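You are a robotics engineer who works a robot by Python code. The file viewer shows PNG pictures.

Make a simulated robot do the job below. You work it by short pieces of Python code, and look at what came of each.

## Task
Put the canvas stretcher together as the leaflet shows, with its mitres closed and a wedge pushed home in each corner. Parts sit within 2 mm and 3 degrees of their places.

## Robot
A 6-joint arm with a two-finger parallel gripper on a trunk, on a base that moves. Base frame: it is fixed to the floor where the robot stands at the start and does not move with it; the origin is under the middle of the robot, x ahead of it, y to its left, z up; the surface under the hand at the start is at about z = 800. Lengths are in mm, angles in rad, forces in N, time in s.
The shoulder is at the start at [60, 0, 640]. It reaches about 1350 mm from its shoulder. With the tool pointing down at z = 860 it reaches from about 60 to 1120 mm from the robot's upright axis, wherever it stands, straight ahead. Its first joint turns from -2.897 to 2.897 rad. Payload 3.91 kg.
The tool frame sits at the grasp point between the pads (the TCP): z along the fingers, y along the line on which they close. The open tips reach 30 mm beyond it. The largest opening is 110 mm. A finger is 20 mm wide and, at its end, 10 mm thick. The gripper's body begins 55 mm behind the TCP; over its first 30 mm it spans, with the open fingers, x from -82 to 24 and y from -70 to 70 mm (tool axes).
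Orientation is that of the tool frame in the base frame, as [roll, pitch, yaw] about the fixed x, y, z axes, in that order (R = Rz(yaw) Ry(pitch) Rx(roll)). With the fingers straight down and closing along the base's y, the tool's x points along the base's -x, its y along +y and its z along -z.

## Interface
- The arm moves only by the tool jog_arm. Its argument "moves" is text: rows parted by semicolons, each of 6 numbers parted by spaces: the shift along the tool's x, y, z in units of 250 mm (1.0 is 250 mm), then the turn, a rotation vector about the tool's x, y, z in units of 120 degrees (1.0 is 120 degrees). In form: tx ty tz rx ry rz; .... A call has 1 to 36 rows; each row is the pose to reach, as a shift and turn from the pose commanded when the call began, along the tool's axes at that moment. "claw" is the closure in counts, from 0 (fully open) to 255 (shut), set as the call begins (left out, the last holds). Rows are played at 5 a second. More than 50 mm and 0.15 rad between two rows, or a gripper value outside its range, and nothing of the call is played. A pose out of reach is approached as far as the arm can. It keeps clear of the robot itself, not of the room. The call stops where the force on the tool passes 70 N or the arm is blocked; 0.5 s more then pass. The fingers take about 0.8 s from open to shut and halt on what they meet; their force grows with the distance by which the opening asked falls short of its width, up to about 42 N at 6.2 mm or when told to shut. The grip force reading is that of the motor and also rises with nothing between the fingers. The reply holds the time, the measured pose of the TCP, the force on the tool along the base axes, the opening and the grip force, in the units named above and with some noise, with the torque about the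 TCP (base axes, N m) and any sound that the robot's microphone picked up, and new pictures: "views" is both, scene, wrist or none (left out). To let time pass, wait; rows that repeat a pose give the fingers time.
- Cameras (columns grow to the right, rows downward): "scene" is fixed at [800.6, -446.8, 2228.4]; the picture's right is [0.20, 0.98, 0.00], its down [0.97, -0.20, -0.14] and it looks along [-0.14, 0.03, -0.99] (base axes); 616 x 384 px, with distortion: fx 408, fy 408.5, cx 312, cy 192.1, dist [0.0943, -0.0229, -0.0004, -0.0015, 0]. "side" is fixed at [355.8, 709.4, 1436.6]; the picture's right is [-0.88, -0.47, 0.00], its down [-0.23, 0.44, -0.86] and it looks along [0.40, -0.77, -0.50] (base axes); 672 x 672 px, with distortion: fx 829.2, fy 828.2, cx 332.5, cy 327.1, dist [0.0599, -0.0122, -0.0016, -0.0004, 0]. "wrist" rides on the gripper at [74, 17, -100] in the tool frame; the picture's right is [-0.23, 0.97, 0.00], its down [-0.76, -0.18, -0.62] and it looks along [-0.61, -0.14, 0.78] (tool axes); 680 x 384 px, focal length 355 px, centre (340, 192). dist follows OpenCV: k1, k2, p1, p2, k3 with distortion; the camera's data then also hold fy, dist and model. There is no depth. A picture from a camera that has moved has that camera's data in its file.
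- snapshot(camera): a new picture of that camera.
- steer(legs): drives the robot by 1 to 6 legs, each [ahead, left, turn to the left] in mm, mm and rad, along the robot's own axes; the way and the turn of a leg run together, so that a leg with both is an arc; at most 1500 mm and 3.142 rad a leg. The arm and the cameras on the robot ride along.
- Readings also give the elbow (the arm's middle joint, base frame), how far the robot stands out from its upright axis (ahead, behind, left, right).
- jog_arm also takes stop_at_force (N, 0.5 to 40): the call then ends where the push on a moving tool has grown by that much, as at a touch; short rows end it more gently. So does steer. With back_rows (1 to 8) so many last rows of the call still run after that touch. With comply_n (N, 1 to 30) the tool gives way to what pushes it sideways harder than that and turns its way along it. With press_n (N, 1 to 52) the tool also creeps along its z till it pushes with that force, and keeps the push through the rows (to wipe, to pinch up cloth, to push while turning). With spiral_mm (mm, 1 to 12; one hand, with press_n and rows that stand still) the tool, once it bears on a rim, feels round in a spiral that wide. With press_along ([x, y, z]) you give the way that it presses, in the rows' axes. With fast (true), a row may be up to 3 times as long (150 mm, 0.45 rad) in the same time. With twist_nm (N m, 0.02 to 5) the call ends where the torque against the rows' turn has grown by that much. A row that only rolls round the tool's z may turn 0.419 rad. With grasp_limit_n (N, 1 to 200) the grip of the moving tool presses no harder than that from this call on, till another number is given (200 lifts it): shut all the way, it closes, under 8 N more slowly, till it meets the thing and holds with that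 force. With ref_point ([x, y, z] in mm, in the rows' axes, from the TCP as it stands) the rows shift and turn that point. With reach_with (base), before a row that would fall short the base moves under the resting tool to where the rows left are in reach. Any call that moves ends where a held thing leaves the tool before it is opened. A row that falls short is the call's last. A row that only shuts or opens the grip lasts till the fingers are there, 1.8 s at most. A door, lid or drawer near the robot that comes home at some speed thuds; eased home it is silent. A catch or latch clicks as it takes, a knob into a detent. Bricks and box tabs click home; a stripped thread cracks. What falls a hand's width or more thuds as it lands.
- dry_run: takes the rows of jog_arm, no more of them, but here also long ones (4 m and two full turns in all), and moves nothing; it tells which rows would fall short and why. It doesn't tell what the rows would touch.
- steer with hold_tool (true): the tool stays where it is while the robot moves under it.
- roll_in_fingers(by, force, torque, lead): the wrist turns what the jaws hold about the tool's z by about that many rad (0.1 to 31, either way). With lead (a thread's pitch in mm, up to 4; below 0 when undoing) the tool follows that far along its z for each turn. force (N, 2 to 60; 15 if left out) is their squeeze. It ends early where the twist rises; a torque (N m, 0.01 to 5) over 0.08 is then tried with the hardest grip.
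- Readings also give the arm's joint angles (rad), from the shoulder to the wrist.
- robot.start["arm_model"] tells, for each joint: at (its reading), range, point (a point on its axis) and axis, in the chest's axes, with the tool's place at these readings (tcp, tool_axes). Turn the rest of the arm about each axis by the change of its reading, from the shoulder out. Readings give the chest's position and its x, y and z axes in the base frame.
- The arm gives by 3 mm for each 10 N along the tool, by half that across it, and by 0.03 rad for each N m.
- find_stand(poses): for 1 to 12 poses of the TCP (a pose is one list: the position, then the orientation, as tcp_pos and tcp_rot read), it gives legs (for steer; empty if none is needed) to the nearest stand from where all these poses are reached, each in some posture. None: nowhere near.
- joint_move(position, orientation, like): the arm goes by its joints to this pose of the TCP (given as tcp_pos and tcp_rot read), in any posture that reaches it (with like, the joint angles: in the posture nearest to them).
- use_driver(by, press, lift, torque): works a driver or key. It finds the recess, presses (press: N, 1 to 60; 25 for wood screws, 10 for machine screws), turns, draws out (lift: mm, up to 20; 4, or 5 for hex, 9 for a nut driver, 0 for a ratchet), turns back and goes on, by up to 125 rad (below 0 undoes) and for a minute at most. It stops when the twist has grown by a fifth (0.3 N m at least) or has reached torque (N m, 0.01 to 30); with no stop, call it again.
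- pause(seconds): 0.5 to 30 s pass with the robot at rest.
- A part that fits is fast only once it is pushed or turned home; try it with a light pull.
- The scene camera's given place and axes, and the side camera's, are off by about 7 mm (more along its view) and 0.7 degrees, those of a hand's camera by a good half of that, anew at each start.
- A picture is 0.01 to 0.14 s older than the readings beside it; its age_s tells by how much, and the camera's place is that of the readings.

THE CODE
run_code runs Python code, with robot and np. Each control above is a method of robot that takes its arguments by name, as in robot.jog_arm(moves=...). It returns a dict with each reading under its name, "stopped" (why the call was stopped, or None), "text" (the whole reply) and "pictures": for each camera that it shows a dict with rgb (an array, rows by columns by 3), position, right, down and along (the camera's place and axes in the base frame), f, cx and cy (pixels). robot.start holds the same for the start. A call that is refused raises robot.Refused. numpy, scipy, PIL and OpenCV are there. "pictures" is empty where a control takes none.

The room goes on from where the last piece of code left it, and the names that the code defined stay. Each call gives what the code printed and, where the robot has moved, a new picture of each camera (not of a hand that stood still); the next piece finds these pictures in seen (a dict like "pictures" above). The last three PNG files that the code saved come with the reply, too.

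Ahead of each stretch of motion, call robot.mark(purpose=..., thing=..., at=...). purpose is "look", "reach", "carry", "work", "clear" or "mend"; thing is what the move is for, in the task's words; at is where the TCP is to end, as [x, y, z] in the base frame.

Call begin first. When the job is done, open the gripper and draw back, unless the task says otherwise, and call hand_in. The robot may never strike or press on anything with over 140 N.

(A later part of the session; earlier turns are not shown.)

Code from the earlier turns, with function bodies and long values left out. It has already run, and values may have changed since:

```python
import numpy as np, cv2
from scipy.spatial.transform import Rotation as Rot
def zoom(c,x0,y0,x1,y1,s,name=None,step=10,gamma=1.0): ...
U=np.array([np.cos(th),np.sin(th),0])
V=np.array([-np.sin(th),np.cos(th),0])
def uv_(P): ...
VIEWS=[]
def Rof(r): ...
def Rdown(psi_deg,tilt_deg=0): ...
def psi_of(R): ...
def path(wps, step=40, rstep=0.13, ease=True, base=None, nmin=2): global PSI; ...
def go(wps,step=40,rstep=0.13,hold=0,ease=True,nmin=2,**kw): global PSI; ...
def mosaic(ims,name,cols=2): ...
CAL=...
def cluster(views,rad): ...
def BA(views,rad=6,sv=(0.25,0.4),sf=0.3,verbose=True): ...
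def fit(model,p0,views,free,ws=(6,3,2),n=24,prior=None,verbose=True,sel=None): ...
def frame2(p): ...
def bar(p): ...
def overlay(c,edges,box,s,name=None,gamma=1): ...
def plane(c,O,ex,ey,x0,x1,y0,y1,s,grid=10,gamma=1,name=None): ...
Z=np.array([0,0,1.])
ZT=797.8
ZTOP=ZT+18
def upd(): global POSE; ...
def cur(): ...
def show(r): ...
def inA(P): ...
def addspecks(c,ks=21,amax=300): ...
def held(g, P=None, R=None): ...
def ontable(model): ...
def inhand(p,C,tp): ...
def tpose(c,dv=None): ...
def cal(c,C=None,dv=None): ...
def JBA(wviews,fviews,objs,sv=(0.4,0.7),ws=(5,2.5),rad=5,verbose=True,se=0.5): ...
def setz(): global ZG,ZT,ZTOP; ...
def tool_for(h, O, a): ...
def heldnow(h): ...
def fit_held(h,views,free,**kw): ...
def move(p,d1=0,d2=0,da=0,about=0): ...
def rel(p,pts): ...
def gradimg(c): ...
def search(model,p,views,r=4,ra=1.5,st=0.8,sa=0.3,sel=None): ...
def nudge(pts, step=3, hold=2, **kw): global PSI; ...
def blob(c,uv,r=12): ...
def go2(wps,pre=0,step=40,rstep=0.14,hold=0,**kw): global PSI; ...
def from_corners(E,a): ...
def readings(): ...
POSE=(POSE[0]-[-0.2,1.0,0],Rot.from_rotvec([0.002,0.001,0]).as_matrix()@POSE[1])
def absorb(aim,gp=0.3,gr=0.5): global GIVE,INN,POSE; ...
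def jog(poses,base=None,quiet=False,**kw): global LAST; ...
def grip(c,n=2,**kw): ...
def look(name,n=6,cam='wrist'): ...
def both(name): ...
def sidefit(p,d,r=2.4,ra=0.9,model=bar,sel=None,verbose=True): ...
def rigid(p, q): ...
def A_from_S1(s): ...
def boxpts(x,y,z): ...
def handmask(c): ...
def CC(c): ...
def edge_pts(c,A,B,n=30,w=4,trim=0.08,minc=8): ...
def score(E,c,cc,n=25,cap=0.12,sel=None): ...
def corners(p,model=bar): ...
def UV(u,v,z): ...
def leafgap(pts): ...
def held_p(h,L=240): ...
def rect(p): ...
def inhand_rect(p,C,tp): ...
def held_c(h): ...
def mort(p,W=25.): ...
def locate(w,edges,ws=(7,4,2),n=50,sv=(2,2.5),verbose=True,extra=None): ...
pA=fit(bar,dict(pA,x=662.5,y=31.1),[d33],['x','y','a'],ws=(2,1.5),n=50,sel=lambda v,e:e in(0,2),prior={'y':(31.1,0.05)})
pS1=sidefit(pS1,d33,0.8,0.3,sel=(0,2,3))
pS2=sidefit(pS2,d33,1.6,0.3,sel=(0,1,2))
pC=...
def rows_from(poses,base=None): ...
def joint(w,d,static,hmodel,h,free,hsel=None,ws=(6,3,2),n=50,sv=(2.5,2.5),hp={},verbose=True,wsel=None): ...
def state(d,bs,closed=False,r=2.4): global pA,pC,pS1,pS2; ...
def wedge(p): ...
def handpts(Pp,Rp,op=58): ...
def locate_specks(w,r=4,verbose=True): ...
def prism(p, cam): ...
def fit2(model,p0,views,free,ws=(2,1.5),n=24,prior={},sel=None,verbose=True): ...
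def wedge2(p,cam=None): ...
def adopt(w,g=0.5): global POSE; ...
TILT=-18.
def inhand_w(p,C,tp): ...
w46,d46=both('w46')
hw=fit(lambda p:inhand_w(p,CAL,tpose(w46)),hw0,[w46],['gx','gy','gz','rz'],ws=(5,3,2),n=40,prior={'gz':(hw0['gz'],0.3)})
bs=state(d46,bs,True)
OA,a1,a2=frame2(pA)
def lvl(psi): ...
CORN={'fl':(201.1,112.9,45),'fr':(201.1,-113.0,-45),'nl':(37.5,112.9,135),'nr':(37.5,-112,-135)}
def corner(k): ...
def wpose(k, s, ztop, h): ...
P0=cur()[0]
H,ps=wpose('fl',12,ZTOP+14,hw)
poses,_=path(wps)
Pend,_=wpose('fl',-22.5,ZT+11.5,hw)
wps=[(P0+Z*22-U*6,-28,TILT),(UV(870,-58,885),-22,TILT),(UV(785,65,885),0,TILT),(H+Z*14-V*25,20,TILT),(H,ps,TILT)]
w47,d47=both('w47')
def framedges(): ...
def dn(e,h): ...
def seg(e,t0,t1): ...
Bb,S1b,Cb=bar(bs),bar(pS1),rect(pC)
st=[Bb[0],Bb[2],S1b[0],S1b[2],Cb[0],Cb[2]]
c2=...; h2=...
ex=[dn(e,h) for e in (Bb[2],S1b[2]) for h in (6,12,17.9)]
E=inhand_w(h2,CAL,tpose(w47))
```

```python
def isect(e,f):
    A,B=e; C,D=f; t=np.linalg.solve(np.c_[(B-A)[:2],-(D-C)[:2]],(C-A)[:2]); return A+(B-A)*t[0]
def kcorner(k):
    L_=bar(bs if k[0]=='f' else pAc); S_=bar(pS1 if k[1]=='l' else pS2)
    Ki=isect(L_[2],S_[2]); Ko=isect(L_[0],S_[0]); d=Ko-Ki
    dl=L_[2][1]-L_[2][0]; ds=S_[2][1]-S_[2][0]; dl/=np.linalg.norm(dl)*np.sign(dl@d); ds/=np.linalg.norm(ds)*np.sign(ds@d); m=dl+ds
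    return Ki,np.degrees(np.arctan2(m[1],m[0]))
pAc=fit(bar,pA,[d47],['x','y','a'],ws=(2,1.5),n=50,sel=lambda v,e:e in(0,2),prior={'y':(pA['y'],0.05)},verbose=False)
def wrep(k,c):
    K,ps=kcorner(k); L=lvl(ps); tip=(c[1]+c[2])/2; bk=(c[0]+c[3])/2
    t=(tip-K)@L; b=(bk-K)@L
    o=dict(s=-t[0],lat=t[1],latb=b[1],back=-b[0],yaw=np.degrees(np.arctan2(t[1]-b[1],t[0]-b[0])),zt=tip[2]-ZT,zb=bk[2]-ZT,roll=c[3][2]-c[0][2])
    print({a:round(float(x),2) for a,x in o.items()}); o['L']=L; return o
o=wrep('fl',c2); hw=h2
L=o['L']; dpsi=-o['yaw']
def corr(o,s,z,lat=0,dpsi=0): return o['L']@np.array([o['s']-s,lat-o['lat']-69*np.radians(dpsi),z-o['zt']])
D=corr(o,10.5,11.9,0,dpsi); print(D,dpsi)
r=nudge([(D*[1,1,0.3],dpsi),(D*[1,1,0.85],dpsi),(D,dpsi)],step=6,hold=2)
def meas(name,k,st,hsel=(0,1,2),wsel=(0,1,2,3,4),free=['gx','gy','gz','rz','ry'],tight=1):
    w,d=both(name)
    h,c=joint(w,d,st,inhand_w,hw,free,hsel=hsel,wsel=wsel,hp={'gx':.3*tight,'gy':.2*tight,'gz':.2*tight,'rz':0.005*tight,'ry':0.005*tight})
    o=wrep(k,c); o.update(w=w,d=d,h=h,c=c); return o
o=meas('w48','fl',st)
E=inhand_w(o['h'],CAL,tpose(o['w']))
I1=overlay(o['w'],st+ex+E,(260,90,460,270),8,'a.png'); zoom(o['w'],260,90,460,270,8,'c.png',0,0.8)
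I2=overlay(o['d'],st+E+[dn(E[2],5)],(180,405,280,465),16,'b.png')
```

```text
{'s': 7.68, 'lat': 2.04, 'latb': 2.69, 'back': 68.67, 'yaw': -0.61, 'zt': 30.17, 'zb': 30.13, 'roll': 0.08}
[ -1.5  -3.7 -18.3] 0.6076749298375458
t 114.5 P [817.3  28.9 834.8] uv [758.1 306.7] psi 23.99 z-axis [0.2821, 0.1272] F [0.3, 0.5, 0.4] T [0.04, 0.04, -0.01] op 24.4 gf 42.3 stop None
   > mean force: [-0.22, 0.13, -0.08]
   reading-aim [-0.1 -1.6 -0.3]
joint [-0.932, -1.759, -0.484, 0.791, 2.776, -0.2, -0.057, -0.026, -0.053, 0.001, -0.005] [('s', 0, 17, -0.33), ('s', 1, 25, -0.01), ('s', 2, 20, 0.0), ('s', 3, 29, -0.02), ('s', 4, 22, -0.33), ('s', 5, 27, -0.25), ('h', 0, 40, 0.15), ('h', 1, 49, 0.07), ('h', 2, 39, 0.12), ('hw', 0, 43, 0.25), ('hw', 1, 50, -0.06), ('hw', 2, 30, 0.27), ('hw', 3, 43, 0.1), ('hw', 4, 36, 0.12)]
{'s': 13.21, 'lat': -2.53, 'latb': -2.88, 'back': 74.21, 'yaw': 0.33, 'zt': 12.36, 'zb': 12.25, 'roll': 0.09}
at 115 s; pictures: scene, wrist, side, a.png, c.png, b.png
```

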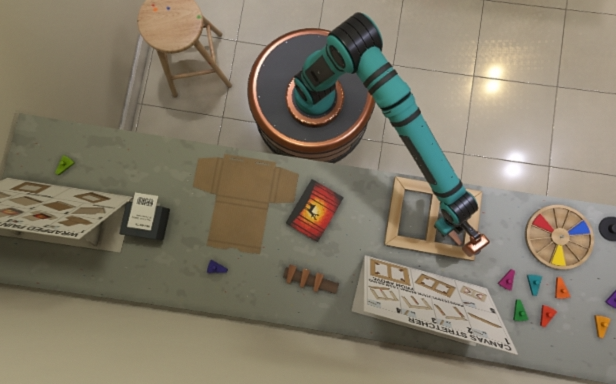

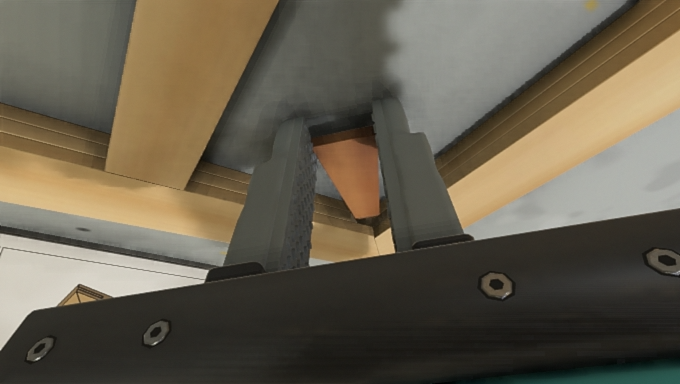

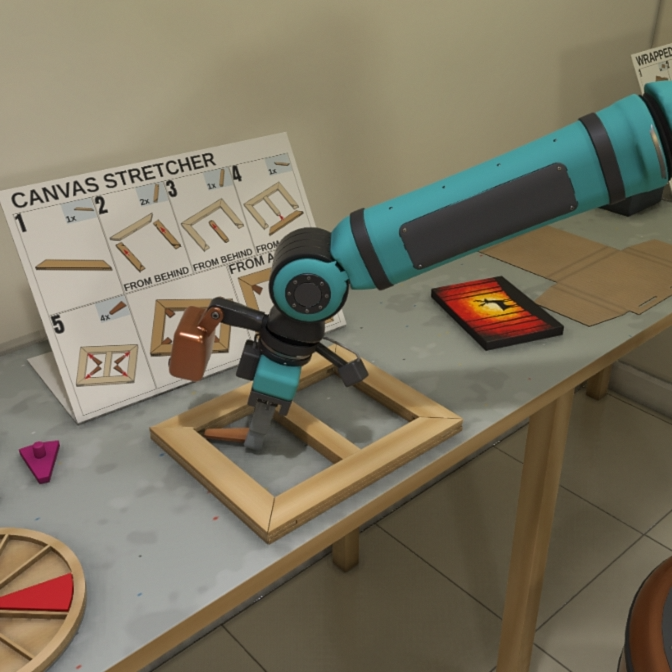

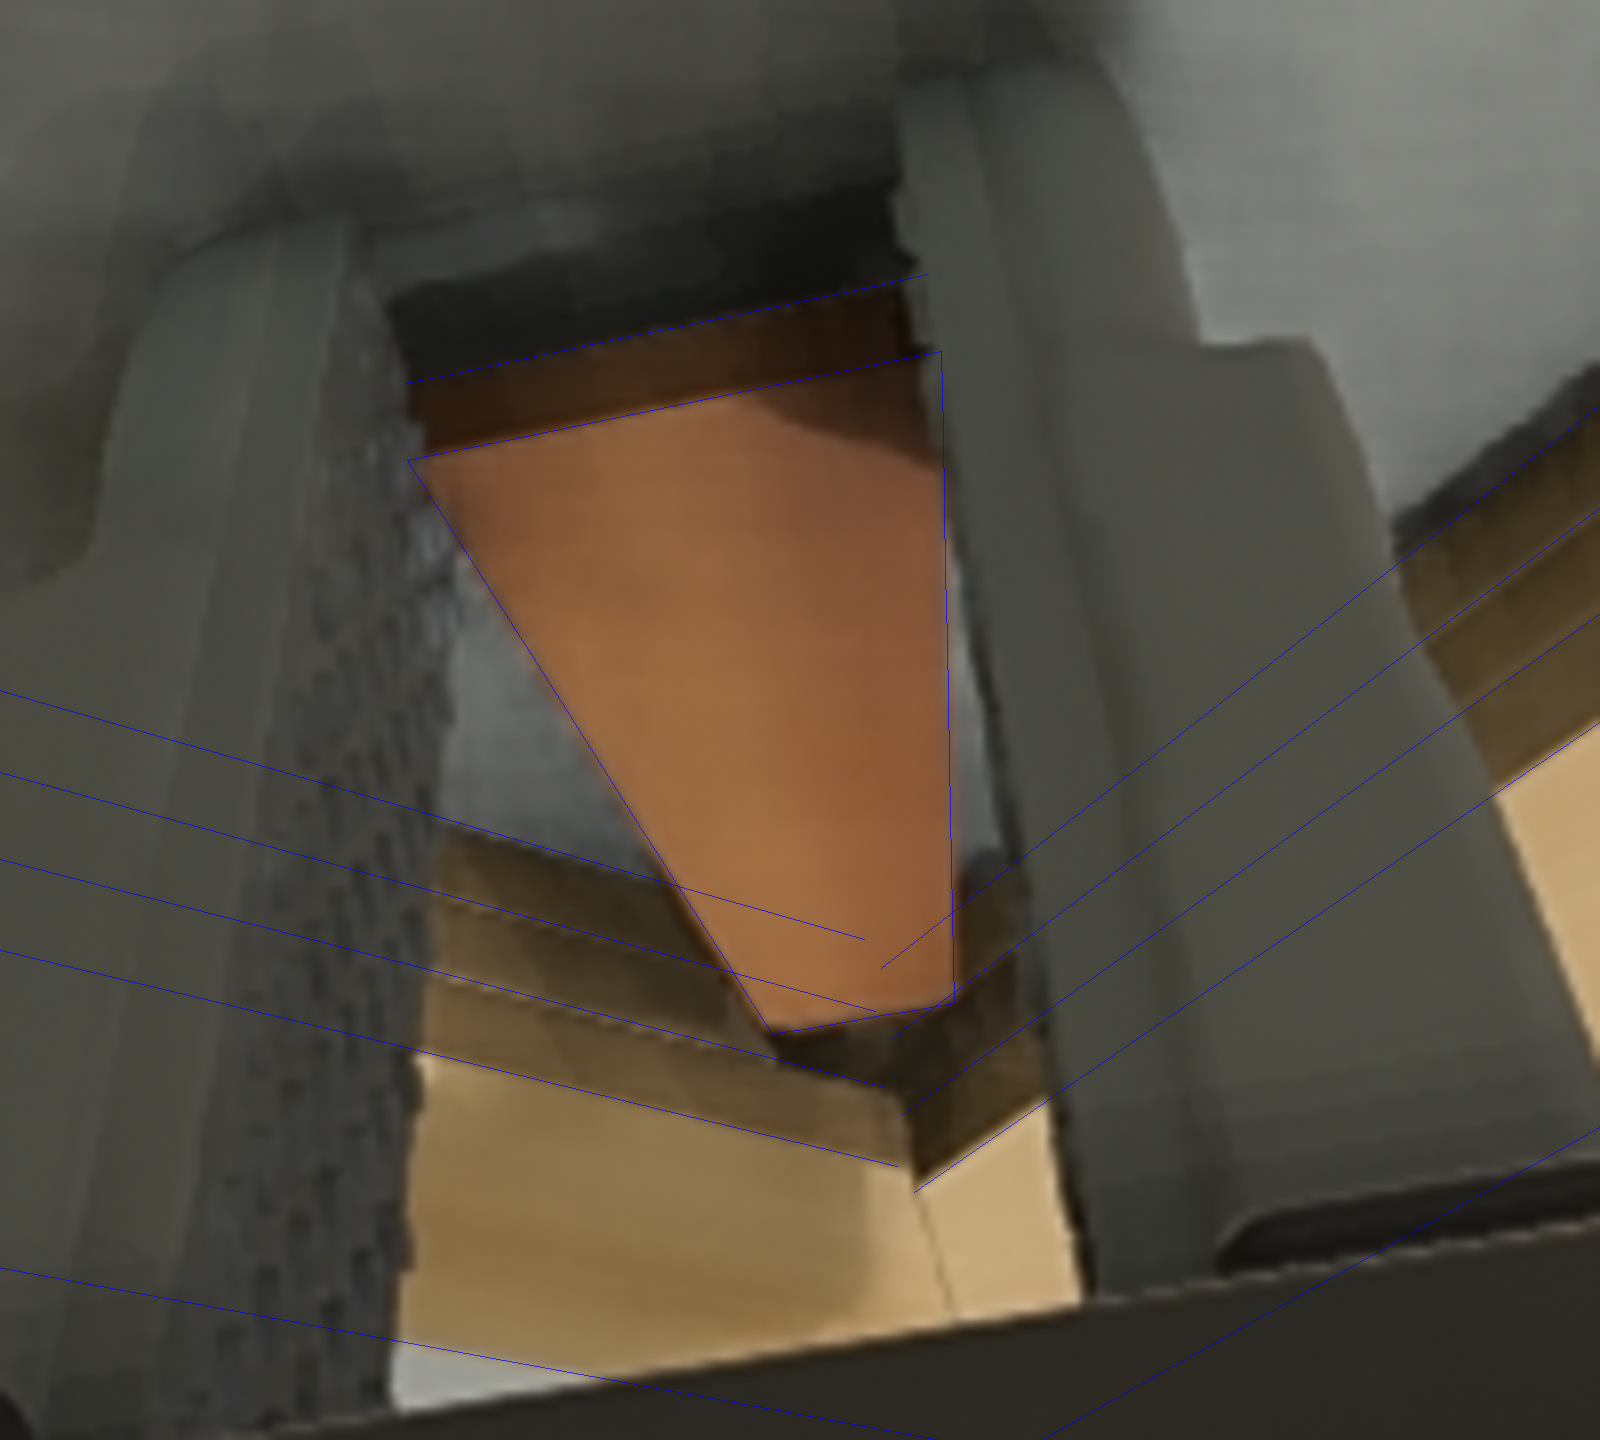

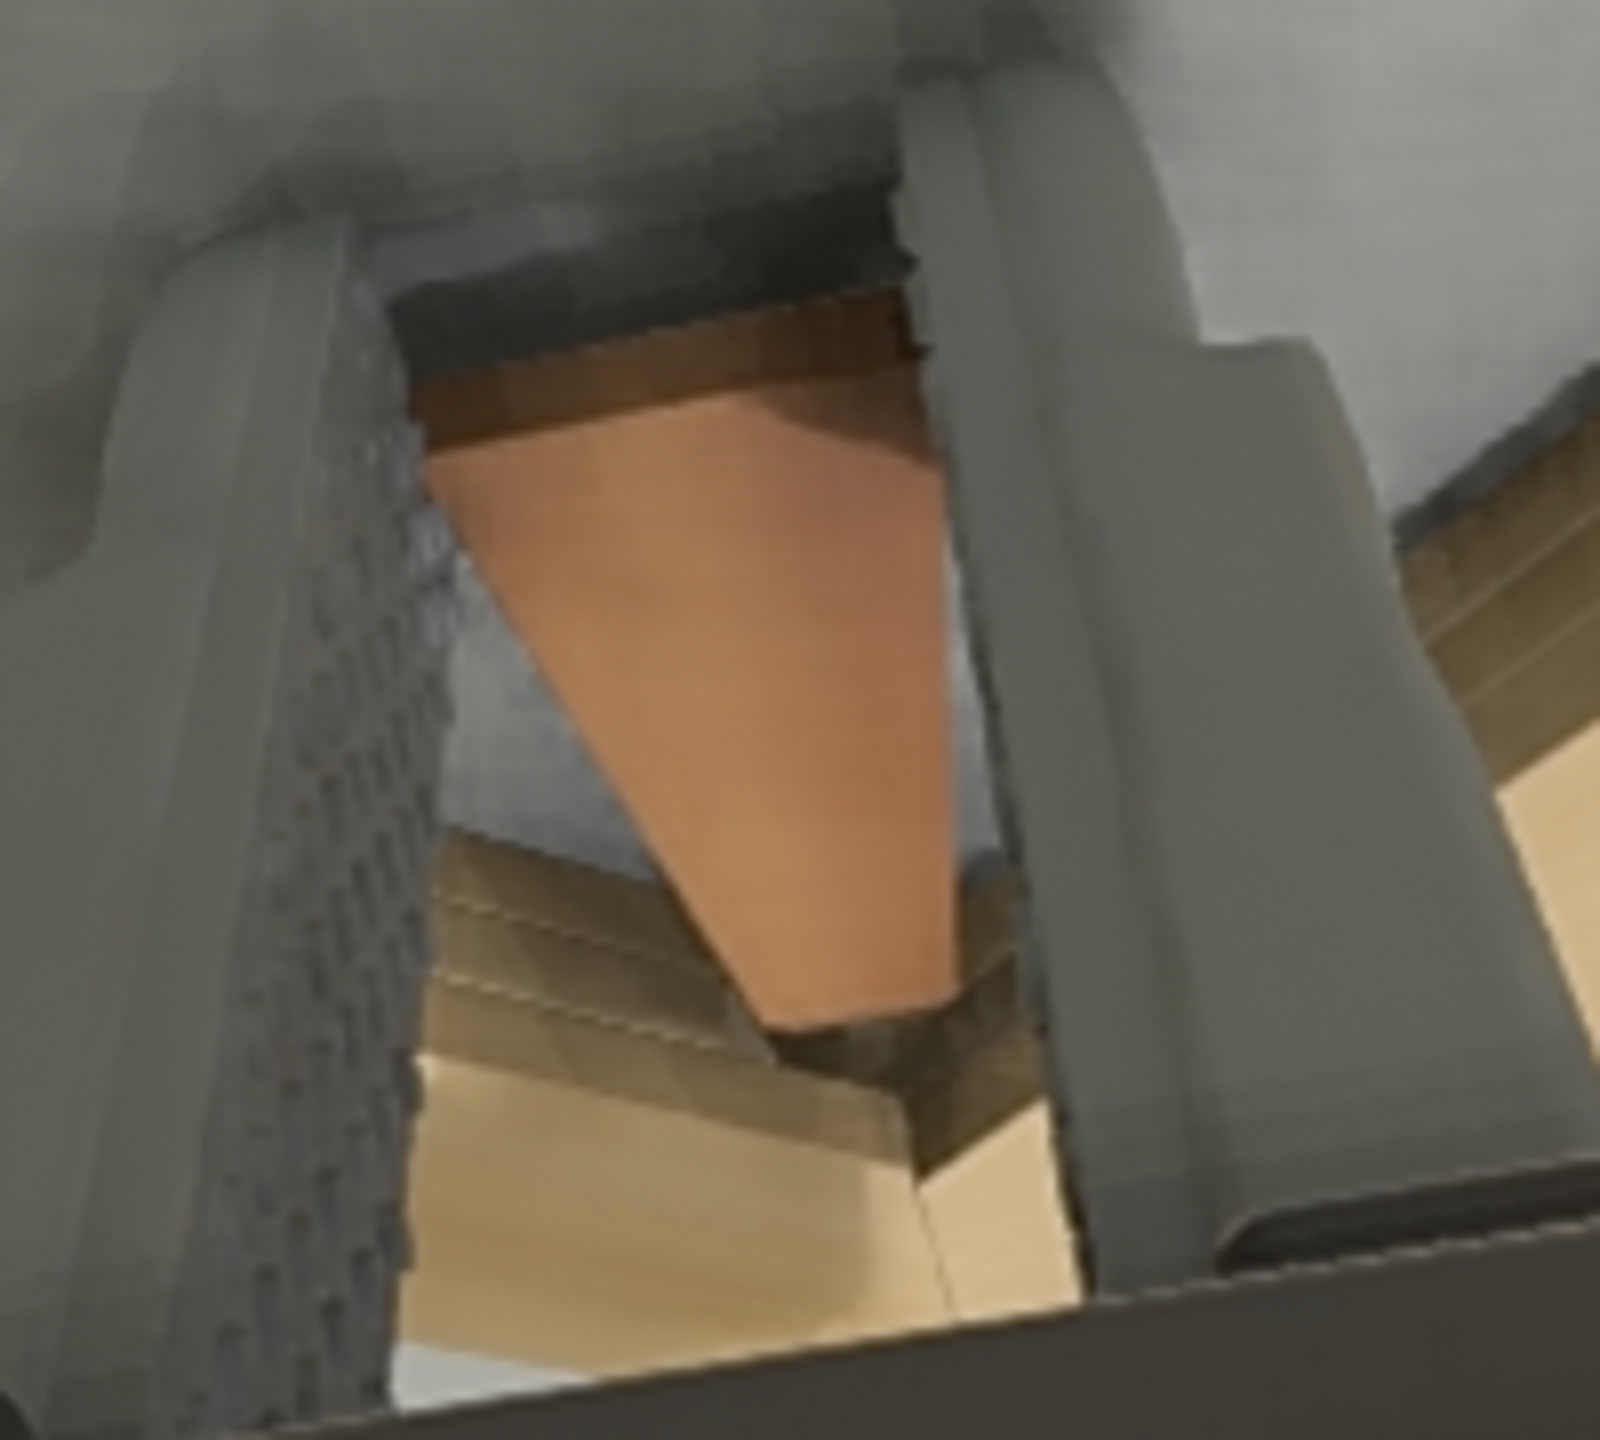

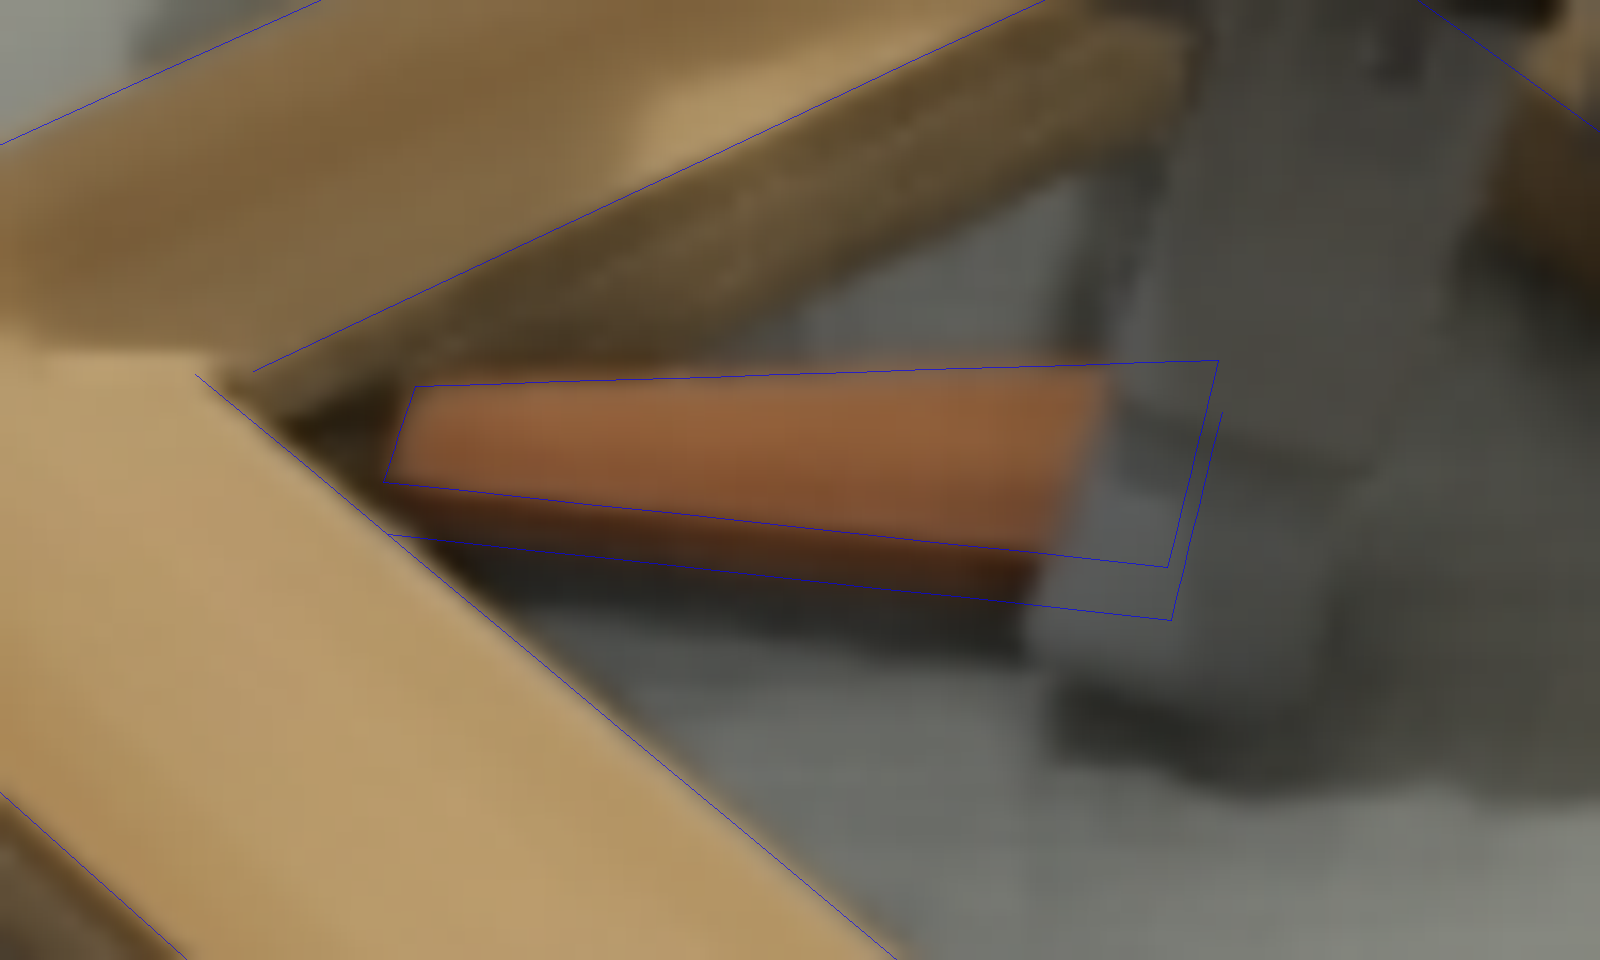

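```python
adopt(o['w'],0.7)
D=corr(o,7.3,11.45,0,-0.15); print(D)
r=nudge([(D*[.6,.6,1],-0.15),(D,-0.15)],step=3,hold=2)
o=meas('w49','fl',st)
def shw(o,box=(260,90,460,270),sbox=(180,405,280,465)):
    E=inhand_w(o['h'],CAL,tpose(o['w']))
    I1=overlay(o['w'],st+ex+E,box,4.5); I3=zoom(o['w'],*box,4.5,None,0,0.8)
    I2=overlay(o['d'],st+E+[dn(E[2],5)],sbox,9); I4=zoom(o['d'],*sbox,9,None,0,0.8)
    mosaic([I1,I3,I2,I4],'a.png')
shw(o)
```

```text
[ 4.3  4.9 -0.9]
t 115.6 P [820.8  32.3 833.6] uv [760.3 311.1] psi 23.89 z-axis [0.281, 0.1265] F [0.2, 0.0, -0.2] T [0.02, 0.03, 0.0] op 24.4 gf 42.1 stop None
   > mean force: [-0.25, 0.38, -0.44]
   reading-aim [-0.4 -0.9  0.2]
joint [-1.512, -1.084, -0.222, -0.328, 0.438, 0.298, -0.168, 0.013, 0.055, -0.001, -0.004] [('s', 0, 16, -0.44), ('s', 1, 24, -0.09), ('s', 2, 19, -0.09), ('s', 3, 29, 0.04), ('s', 4, 21, -0.4), ('s', 5, 26, -0.33), ('h', 0, 40, 0.26), ('h', 1, 33, 0.15), ('h', 2, 37, 0.16), ('hw', 0, 43, 0.24), ('hw', 1, 50, -0.05), ('hw', 2, 30, 0.28), ('hw', 3, 43, 0.09), ('hw', 4, 31, 0.09)]
{'s': 8.97, 'lat': -0.2, 'latb': -0.4, 'back': 69.97, 'yaw': 0.19, 'zt': 11.52, 'zb': 11.43, 'roll': 0.04}
at 116 s; pictures: scene, wrist, side, a.png
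```

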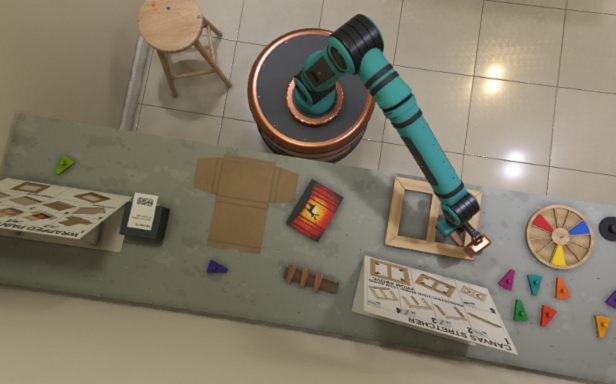

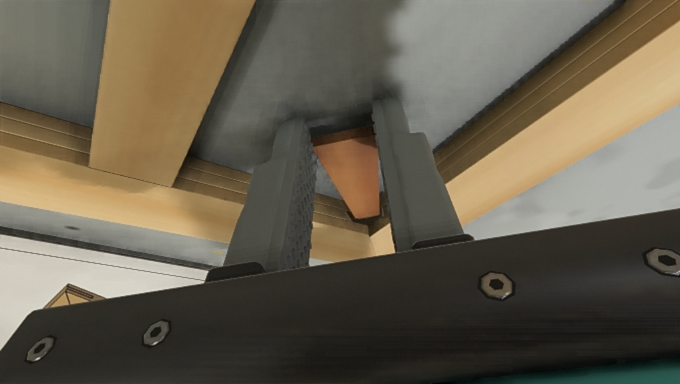

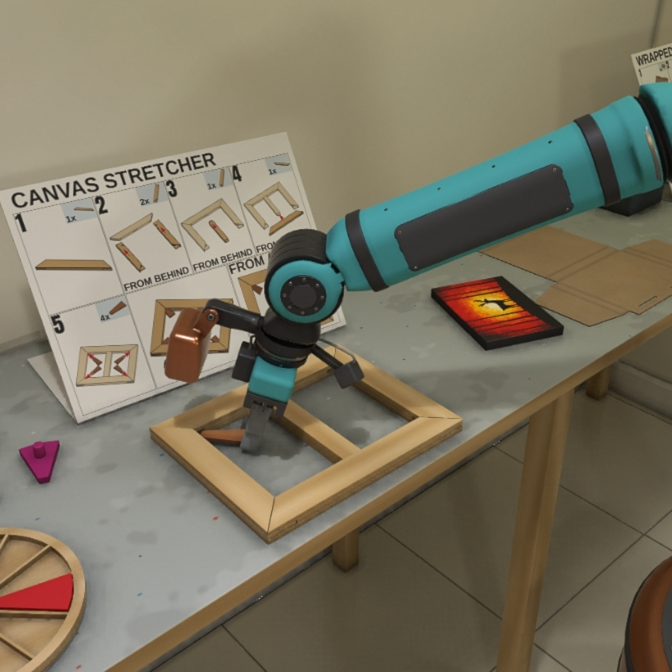

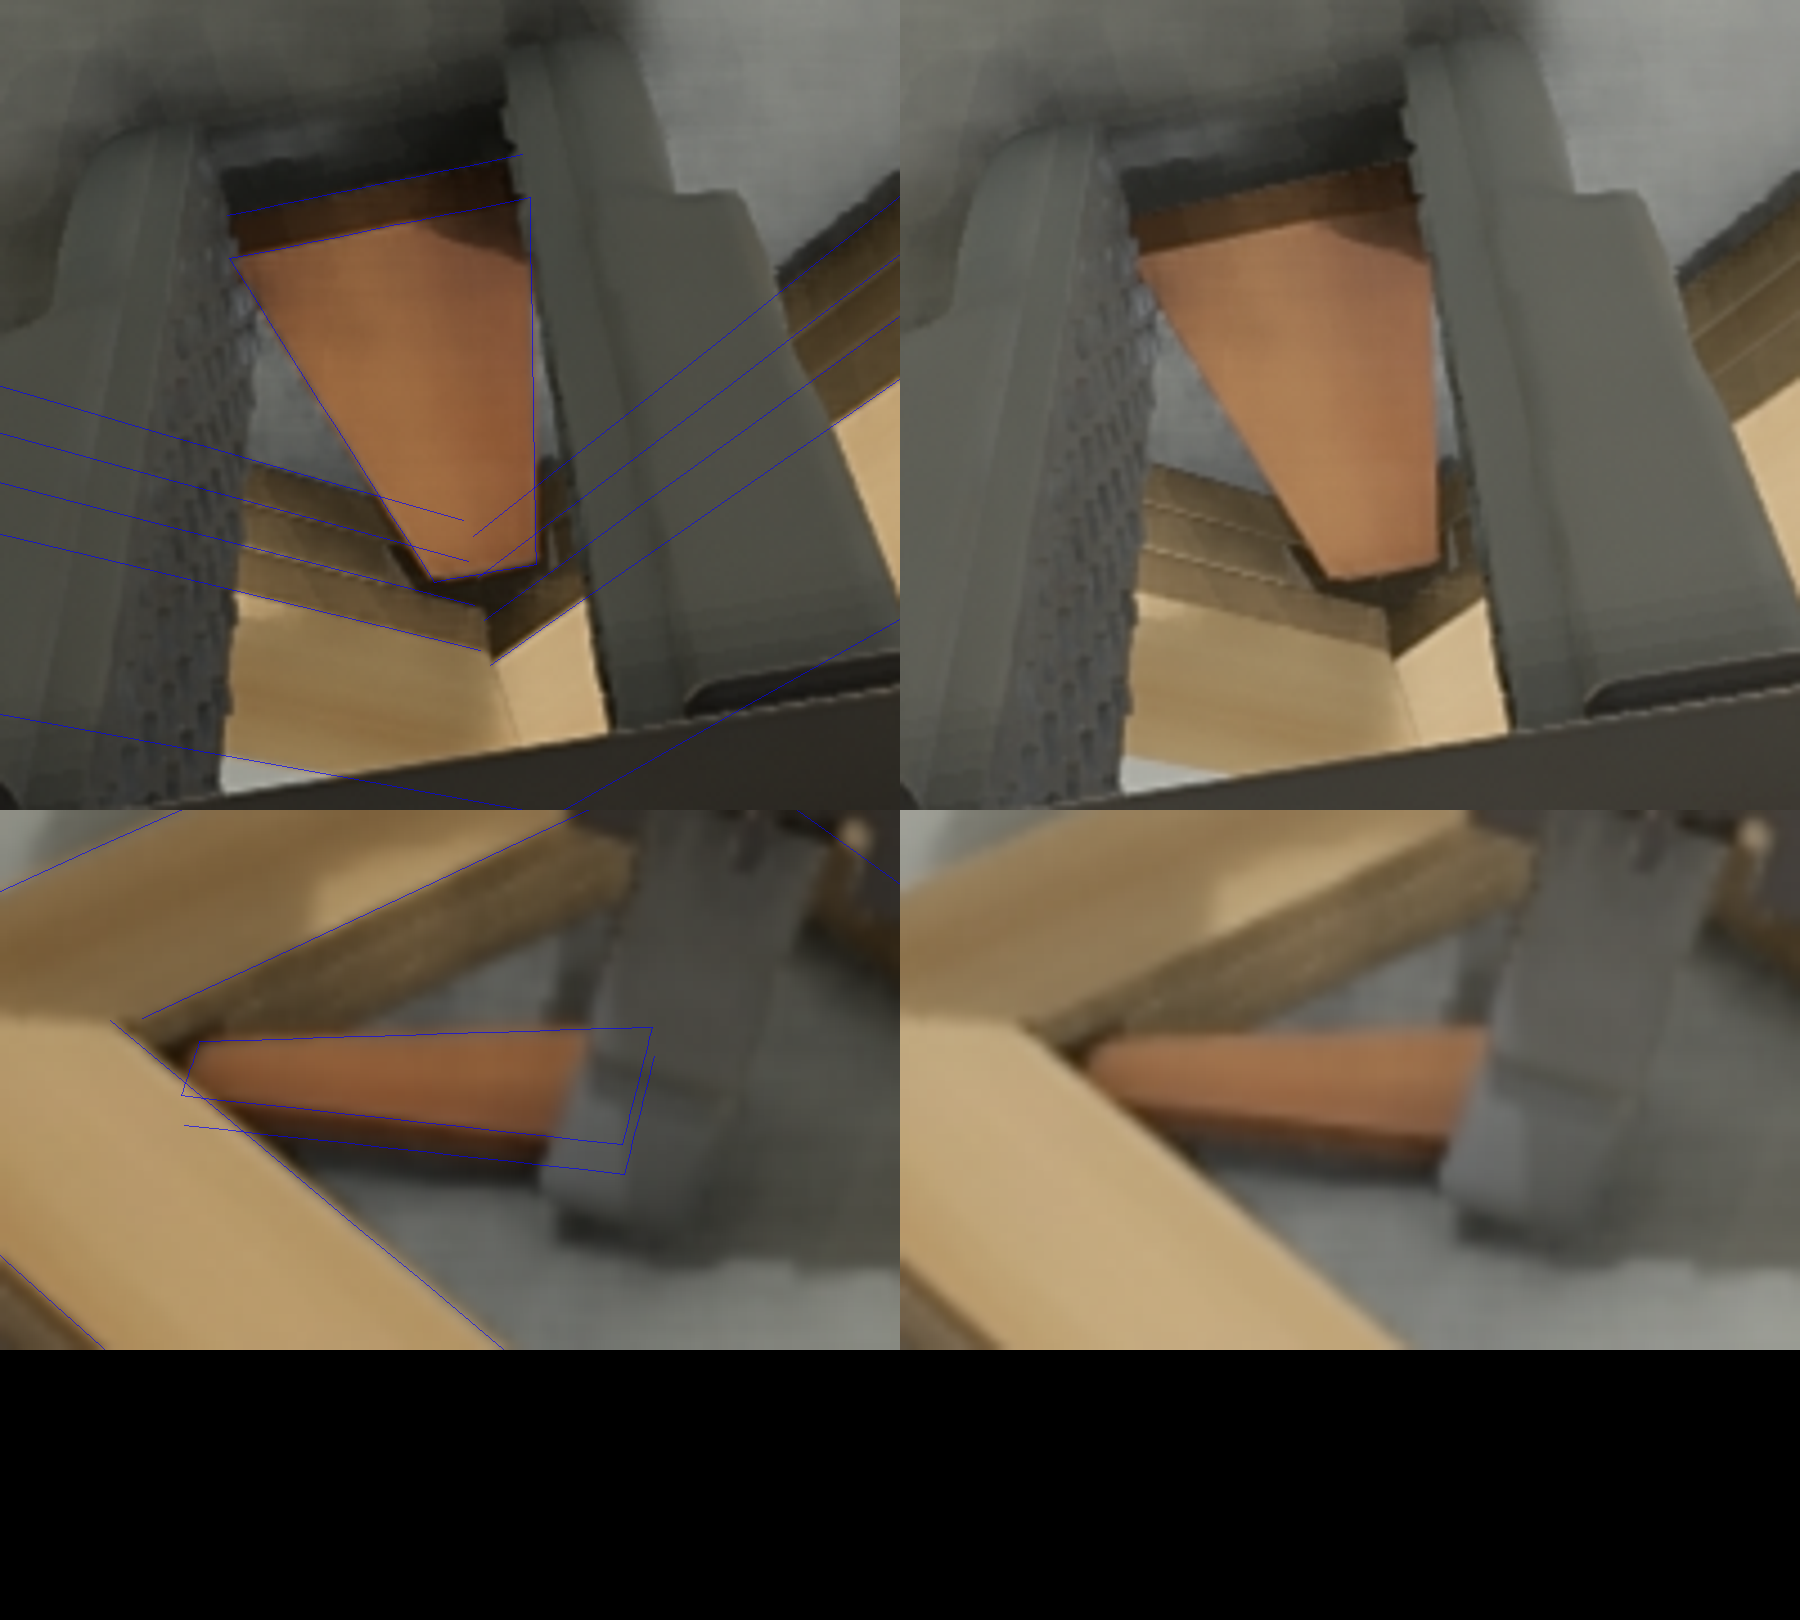

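```python
robot.mark(purpose='work',thing='push the first wedge into the far left corner',at=[float(x) for x in Pend])
adopt(o['w'],0.7)
D=corr(o,2.5,11.5,0,0); print(D)
r=nudge([(D,0)],step=2,hold=2)
o=meas('w50','fl',st)
shw(o)
def chk(d):
    out={}
    for n,p,m in (('A',pAc,bar),('B',bs,bar),('S1',pS1,bar),('S2',pS2,bar),('C',pC,rect)):
        q=fit(m,p,[d],['x','y','a'],ws=(4,2,1.5),n=50,sel=lambda v,e:e in(0,2),prior={('y' if n in 'AB' else 'x'):(p['y' if n in 'AB' else 'x'],0.05)},verbose=False)
        out[n]=q; c=rel(pA,corners(q,m)); j=0 if n in 'AB' else 1
        print(n,(c[[0,1],j]).round(1),'was',rel(pA,corners(p,m))[[0,1],j].round(1),end=' | ')
    print(); return out
q=chk(o['d'])
```

```text
[ 5.8  2.8 -0. ]
t 116.9 P [825.9  34.3 833.6] uv [764.4 314.7] psi 23.89 z-axis [0.2807, 0.1267] F [0.1, 0.3, -0.6] T [-0.01, 0.06, 0.03] op 24.4 gf 41.5 stop None
   > mean force: [-0.12, -0.11, -0.17]
   reading-aim [1.  0.1 0.8]
joint [3.031, -0.921, -1.696, 5.402, 1.696, -3.802, -0.076, -0.016, -0.015, -0.0, -0.002] [('s', 0, 17, -0.07), ('s', 1, 18, 1.5), ('s', 2, 20, 0.19), ('s', 3, 29, 0.18), ('s', 4, 13, -3.05), ('s', 5, 22, -0.41), ('h', 0, 39, 0.12), ('h', 1, 21, 0.16), ('h', 2, 34, 0.07), ('hw', 0, 43, 0.23), ('hw', 1, 50, -0.01), ('hw', 2, 30, 0.3), ('hw', 3, 43, 0.13), ('hw', 4, 32, 0.1)]
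{'s': -0.86, 'lat': -2.19, 'latb': -2.18, 'back': 60.14, 'yaw': -0.0, 'zt': 9.98, 'zb': 9.95, 'roll': 0.2}
A [-1.2 -0.4] was [-1.2 -0.4] | B [240.3 239. ] was [238.4 239.6] | S1 [150.8 154.6] was [150.7 151.4] | S2 [-151.4 -149.7] was [-151.3 -149.6] | C [-14.  -14.3] was [-14.  -14.2] |
at 117 s; pictures: scene, wrist, side, a.png
```

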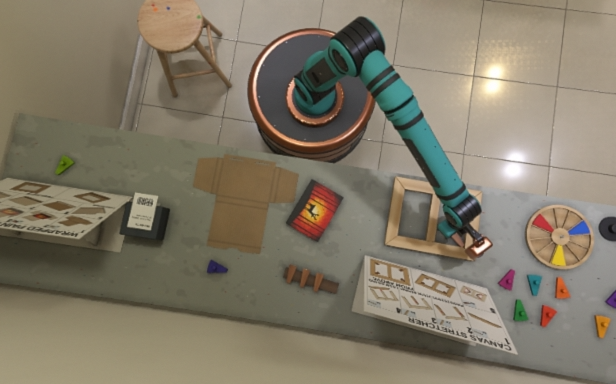

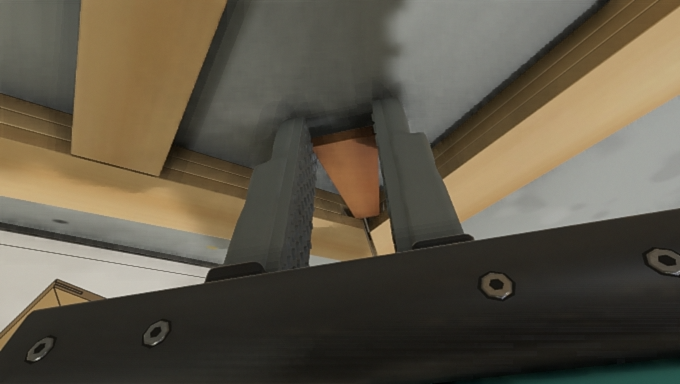

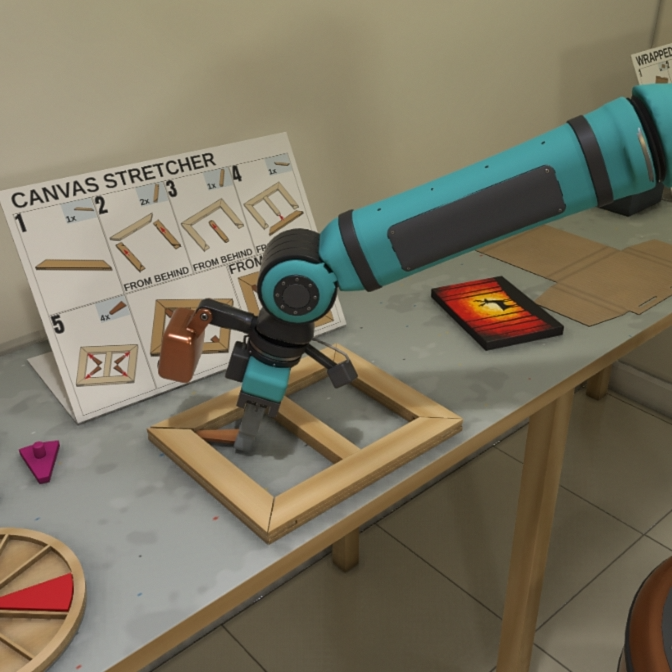

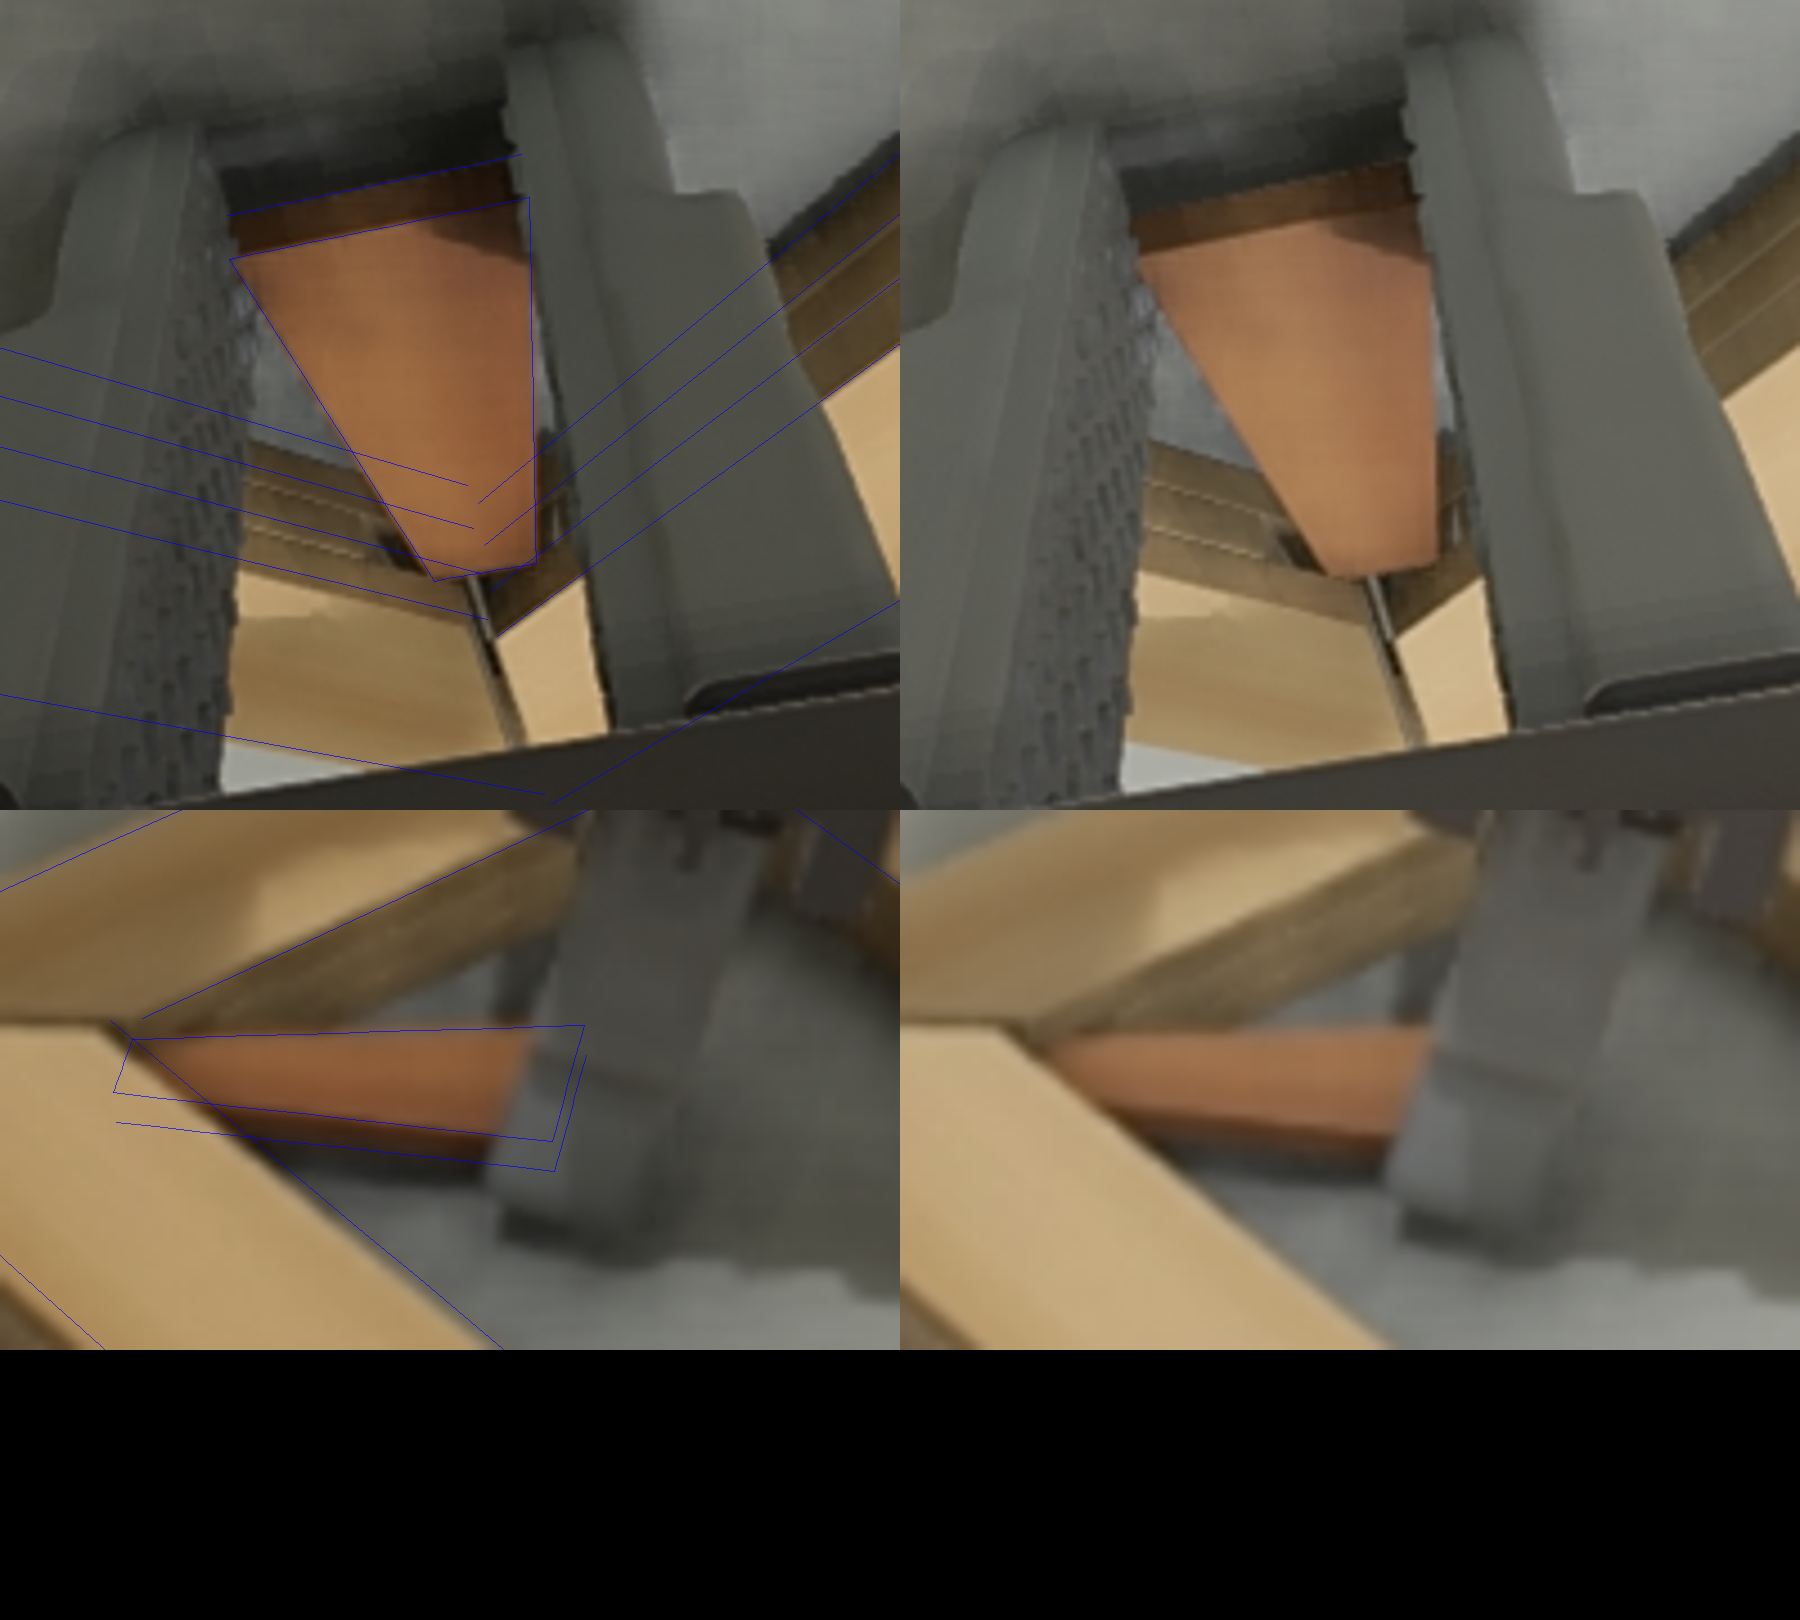

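```python
def upd(q):
    global pAc,bs,pS1,pS2,pC
    pAc,bs,pS1,pS2,pC=q['A'],q['B'],q['S1'],q['S2'],q['C']
old=dict(A=pAc,B=bs,S1=pS1,S2=pS2,C=pC); upd(q)
def statics(k):
    Lb=bar(bs if k[0]=='f' else pAc); Sb=bar(pS1 if k[1]=='l' else pS2); Cb=rect(pC)
    return [Lb[0],Lb[2],Sb[0],Sb[2],Cb[0],Cb[2]],[dn(e,h) for e in (Lb[2],Sb[2]) for h in (5.9,11.9,17.9)]
st,ex=statics('fl')
w,d=o['w'],o['d']
w['dv']=np.r_[POSE[0]-w['tp0'][0],Rot.from_matrix(POSE[1]@w['tp0'][1].T).as_rotvec()*1000]
h,c=joint(w,d,st,inhand_w,hw,['gx','gy','gz','rz','ry'],hsel=(0,2),wsel=(0,2,3,4),hp={'gx':.3,'gy':.2,'gz':.2,'rz':0.005,'ry':0.005})
o2=wrep('fl',c); print(h, tpose(w)[0])
E=inhand_w(h,CAL,tpose(w))
box=(335,195,395,245)
w49=[v for v in VIEWS if v['name']=='w49'][0]
mosaic([overlay(w,st+ex+E,box,15),zoom(w,*box,15,None,0,0.7),zoom(w49,*box,15,None,0,0.7)],'a.png')
overlay(w,st+ex+E,(0,0,680,384),2.8,'b.png')
```

```text
joint [-0.548, 0.321, 0.171, -1.138, 1.062, 0.399, -0.116, 0.029, -0.008, 0.0, -0.011] [('s', 0, 17, -0.55), ('s', 1, 23, -0.19), ('s', 2, 20, -0.02), ('s', 3, 29, 0.04), ('s', 4, 18, -0.26), ('s', 5, 24, -0.27), ('h', 0, 39, 0.14), ('h', 2, 37, 0.18), ('hw', 0, 44, 0.05), ('hw', 2, 30, 0.09), ('hw', 3, 44, 0.07), ('hw', 4, 32, 0.12)]
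{'s': 5.09, 'lat': -0.18, 'latb': -0.3, 'back': 66.09, 'yaw': 0.11, 'zt': 12.25, 'zb': 11.81, 'roll': 0.04}
{'gx': np.float64(8.175177889991547), 'gy': np.float64(0.12187970619446516), 'gz': np.float64(-22.754099035151608), 'rx': 0.0, 'ry': np.float64(-0.009836937075957865), 'rz': np.float64(0.0004939509629796667), 'L': 61, 'W': 26, 'T': 12} [825.4  34.6 833.8]
at 117 s; pictures: a.png, b.png
```

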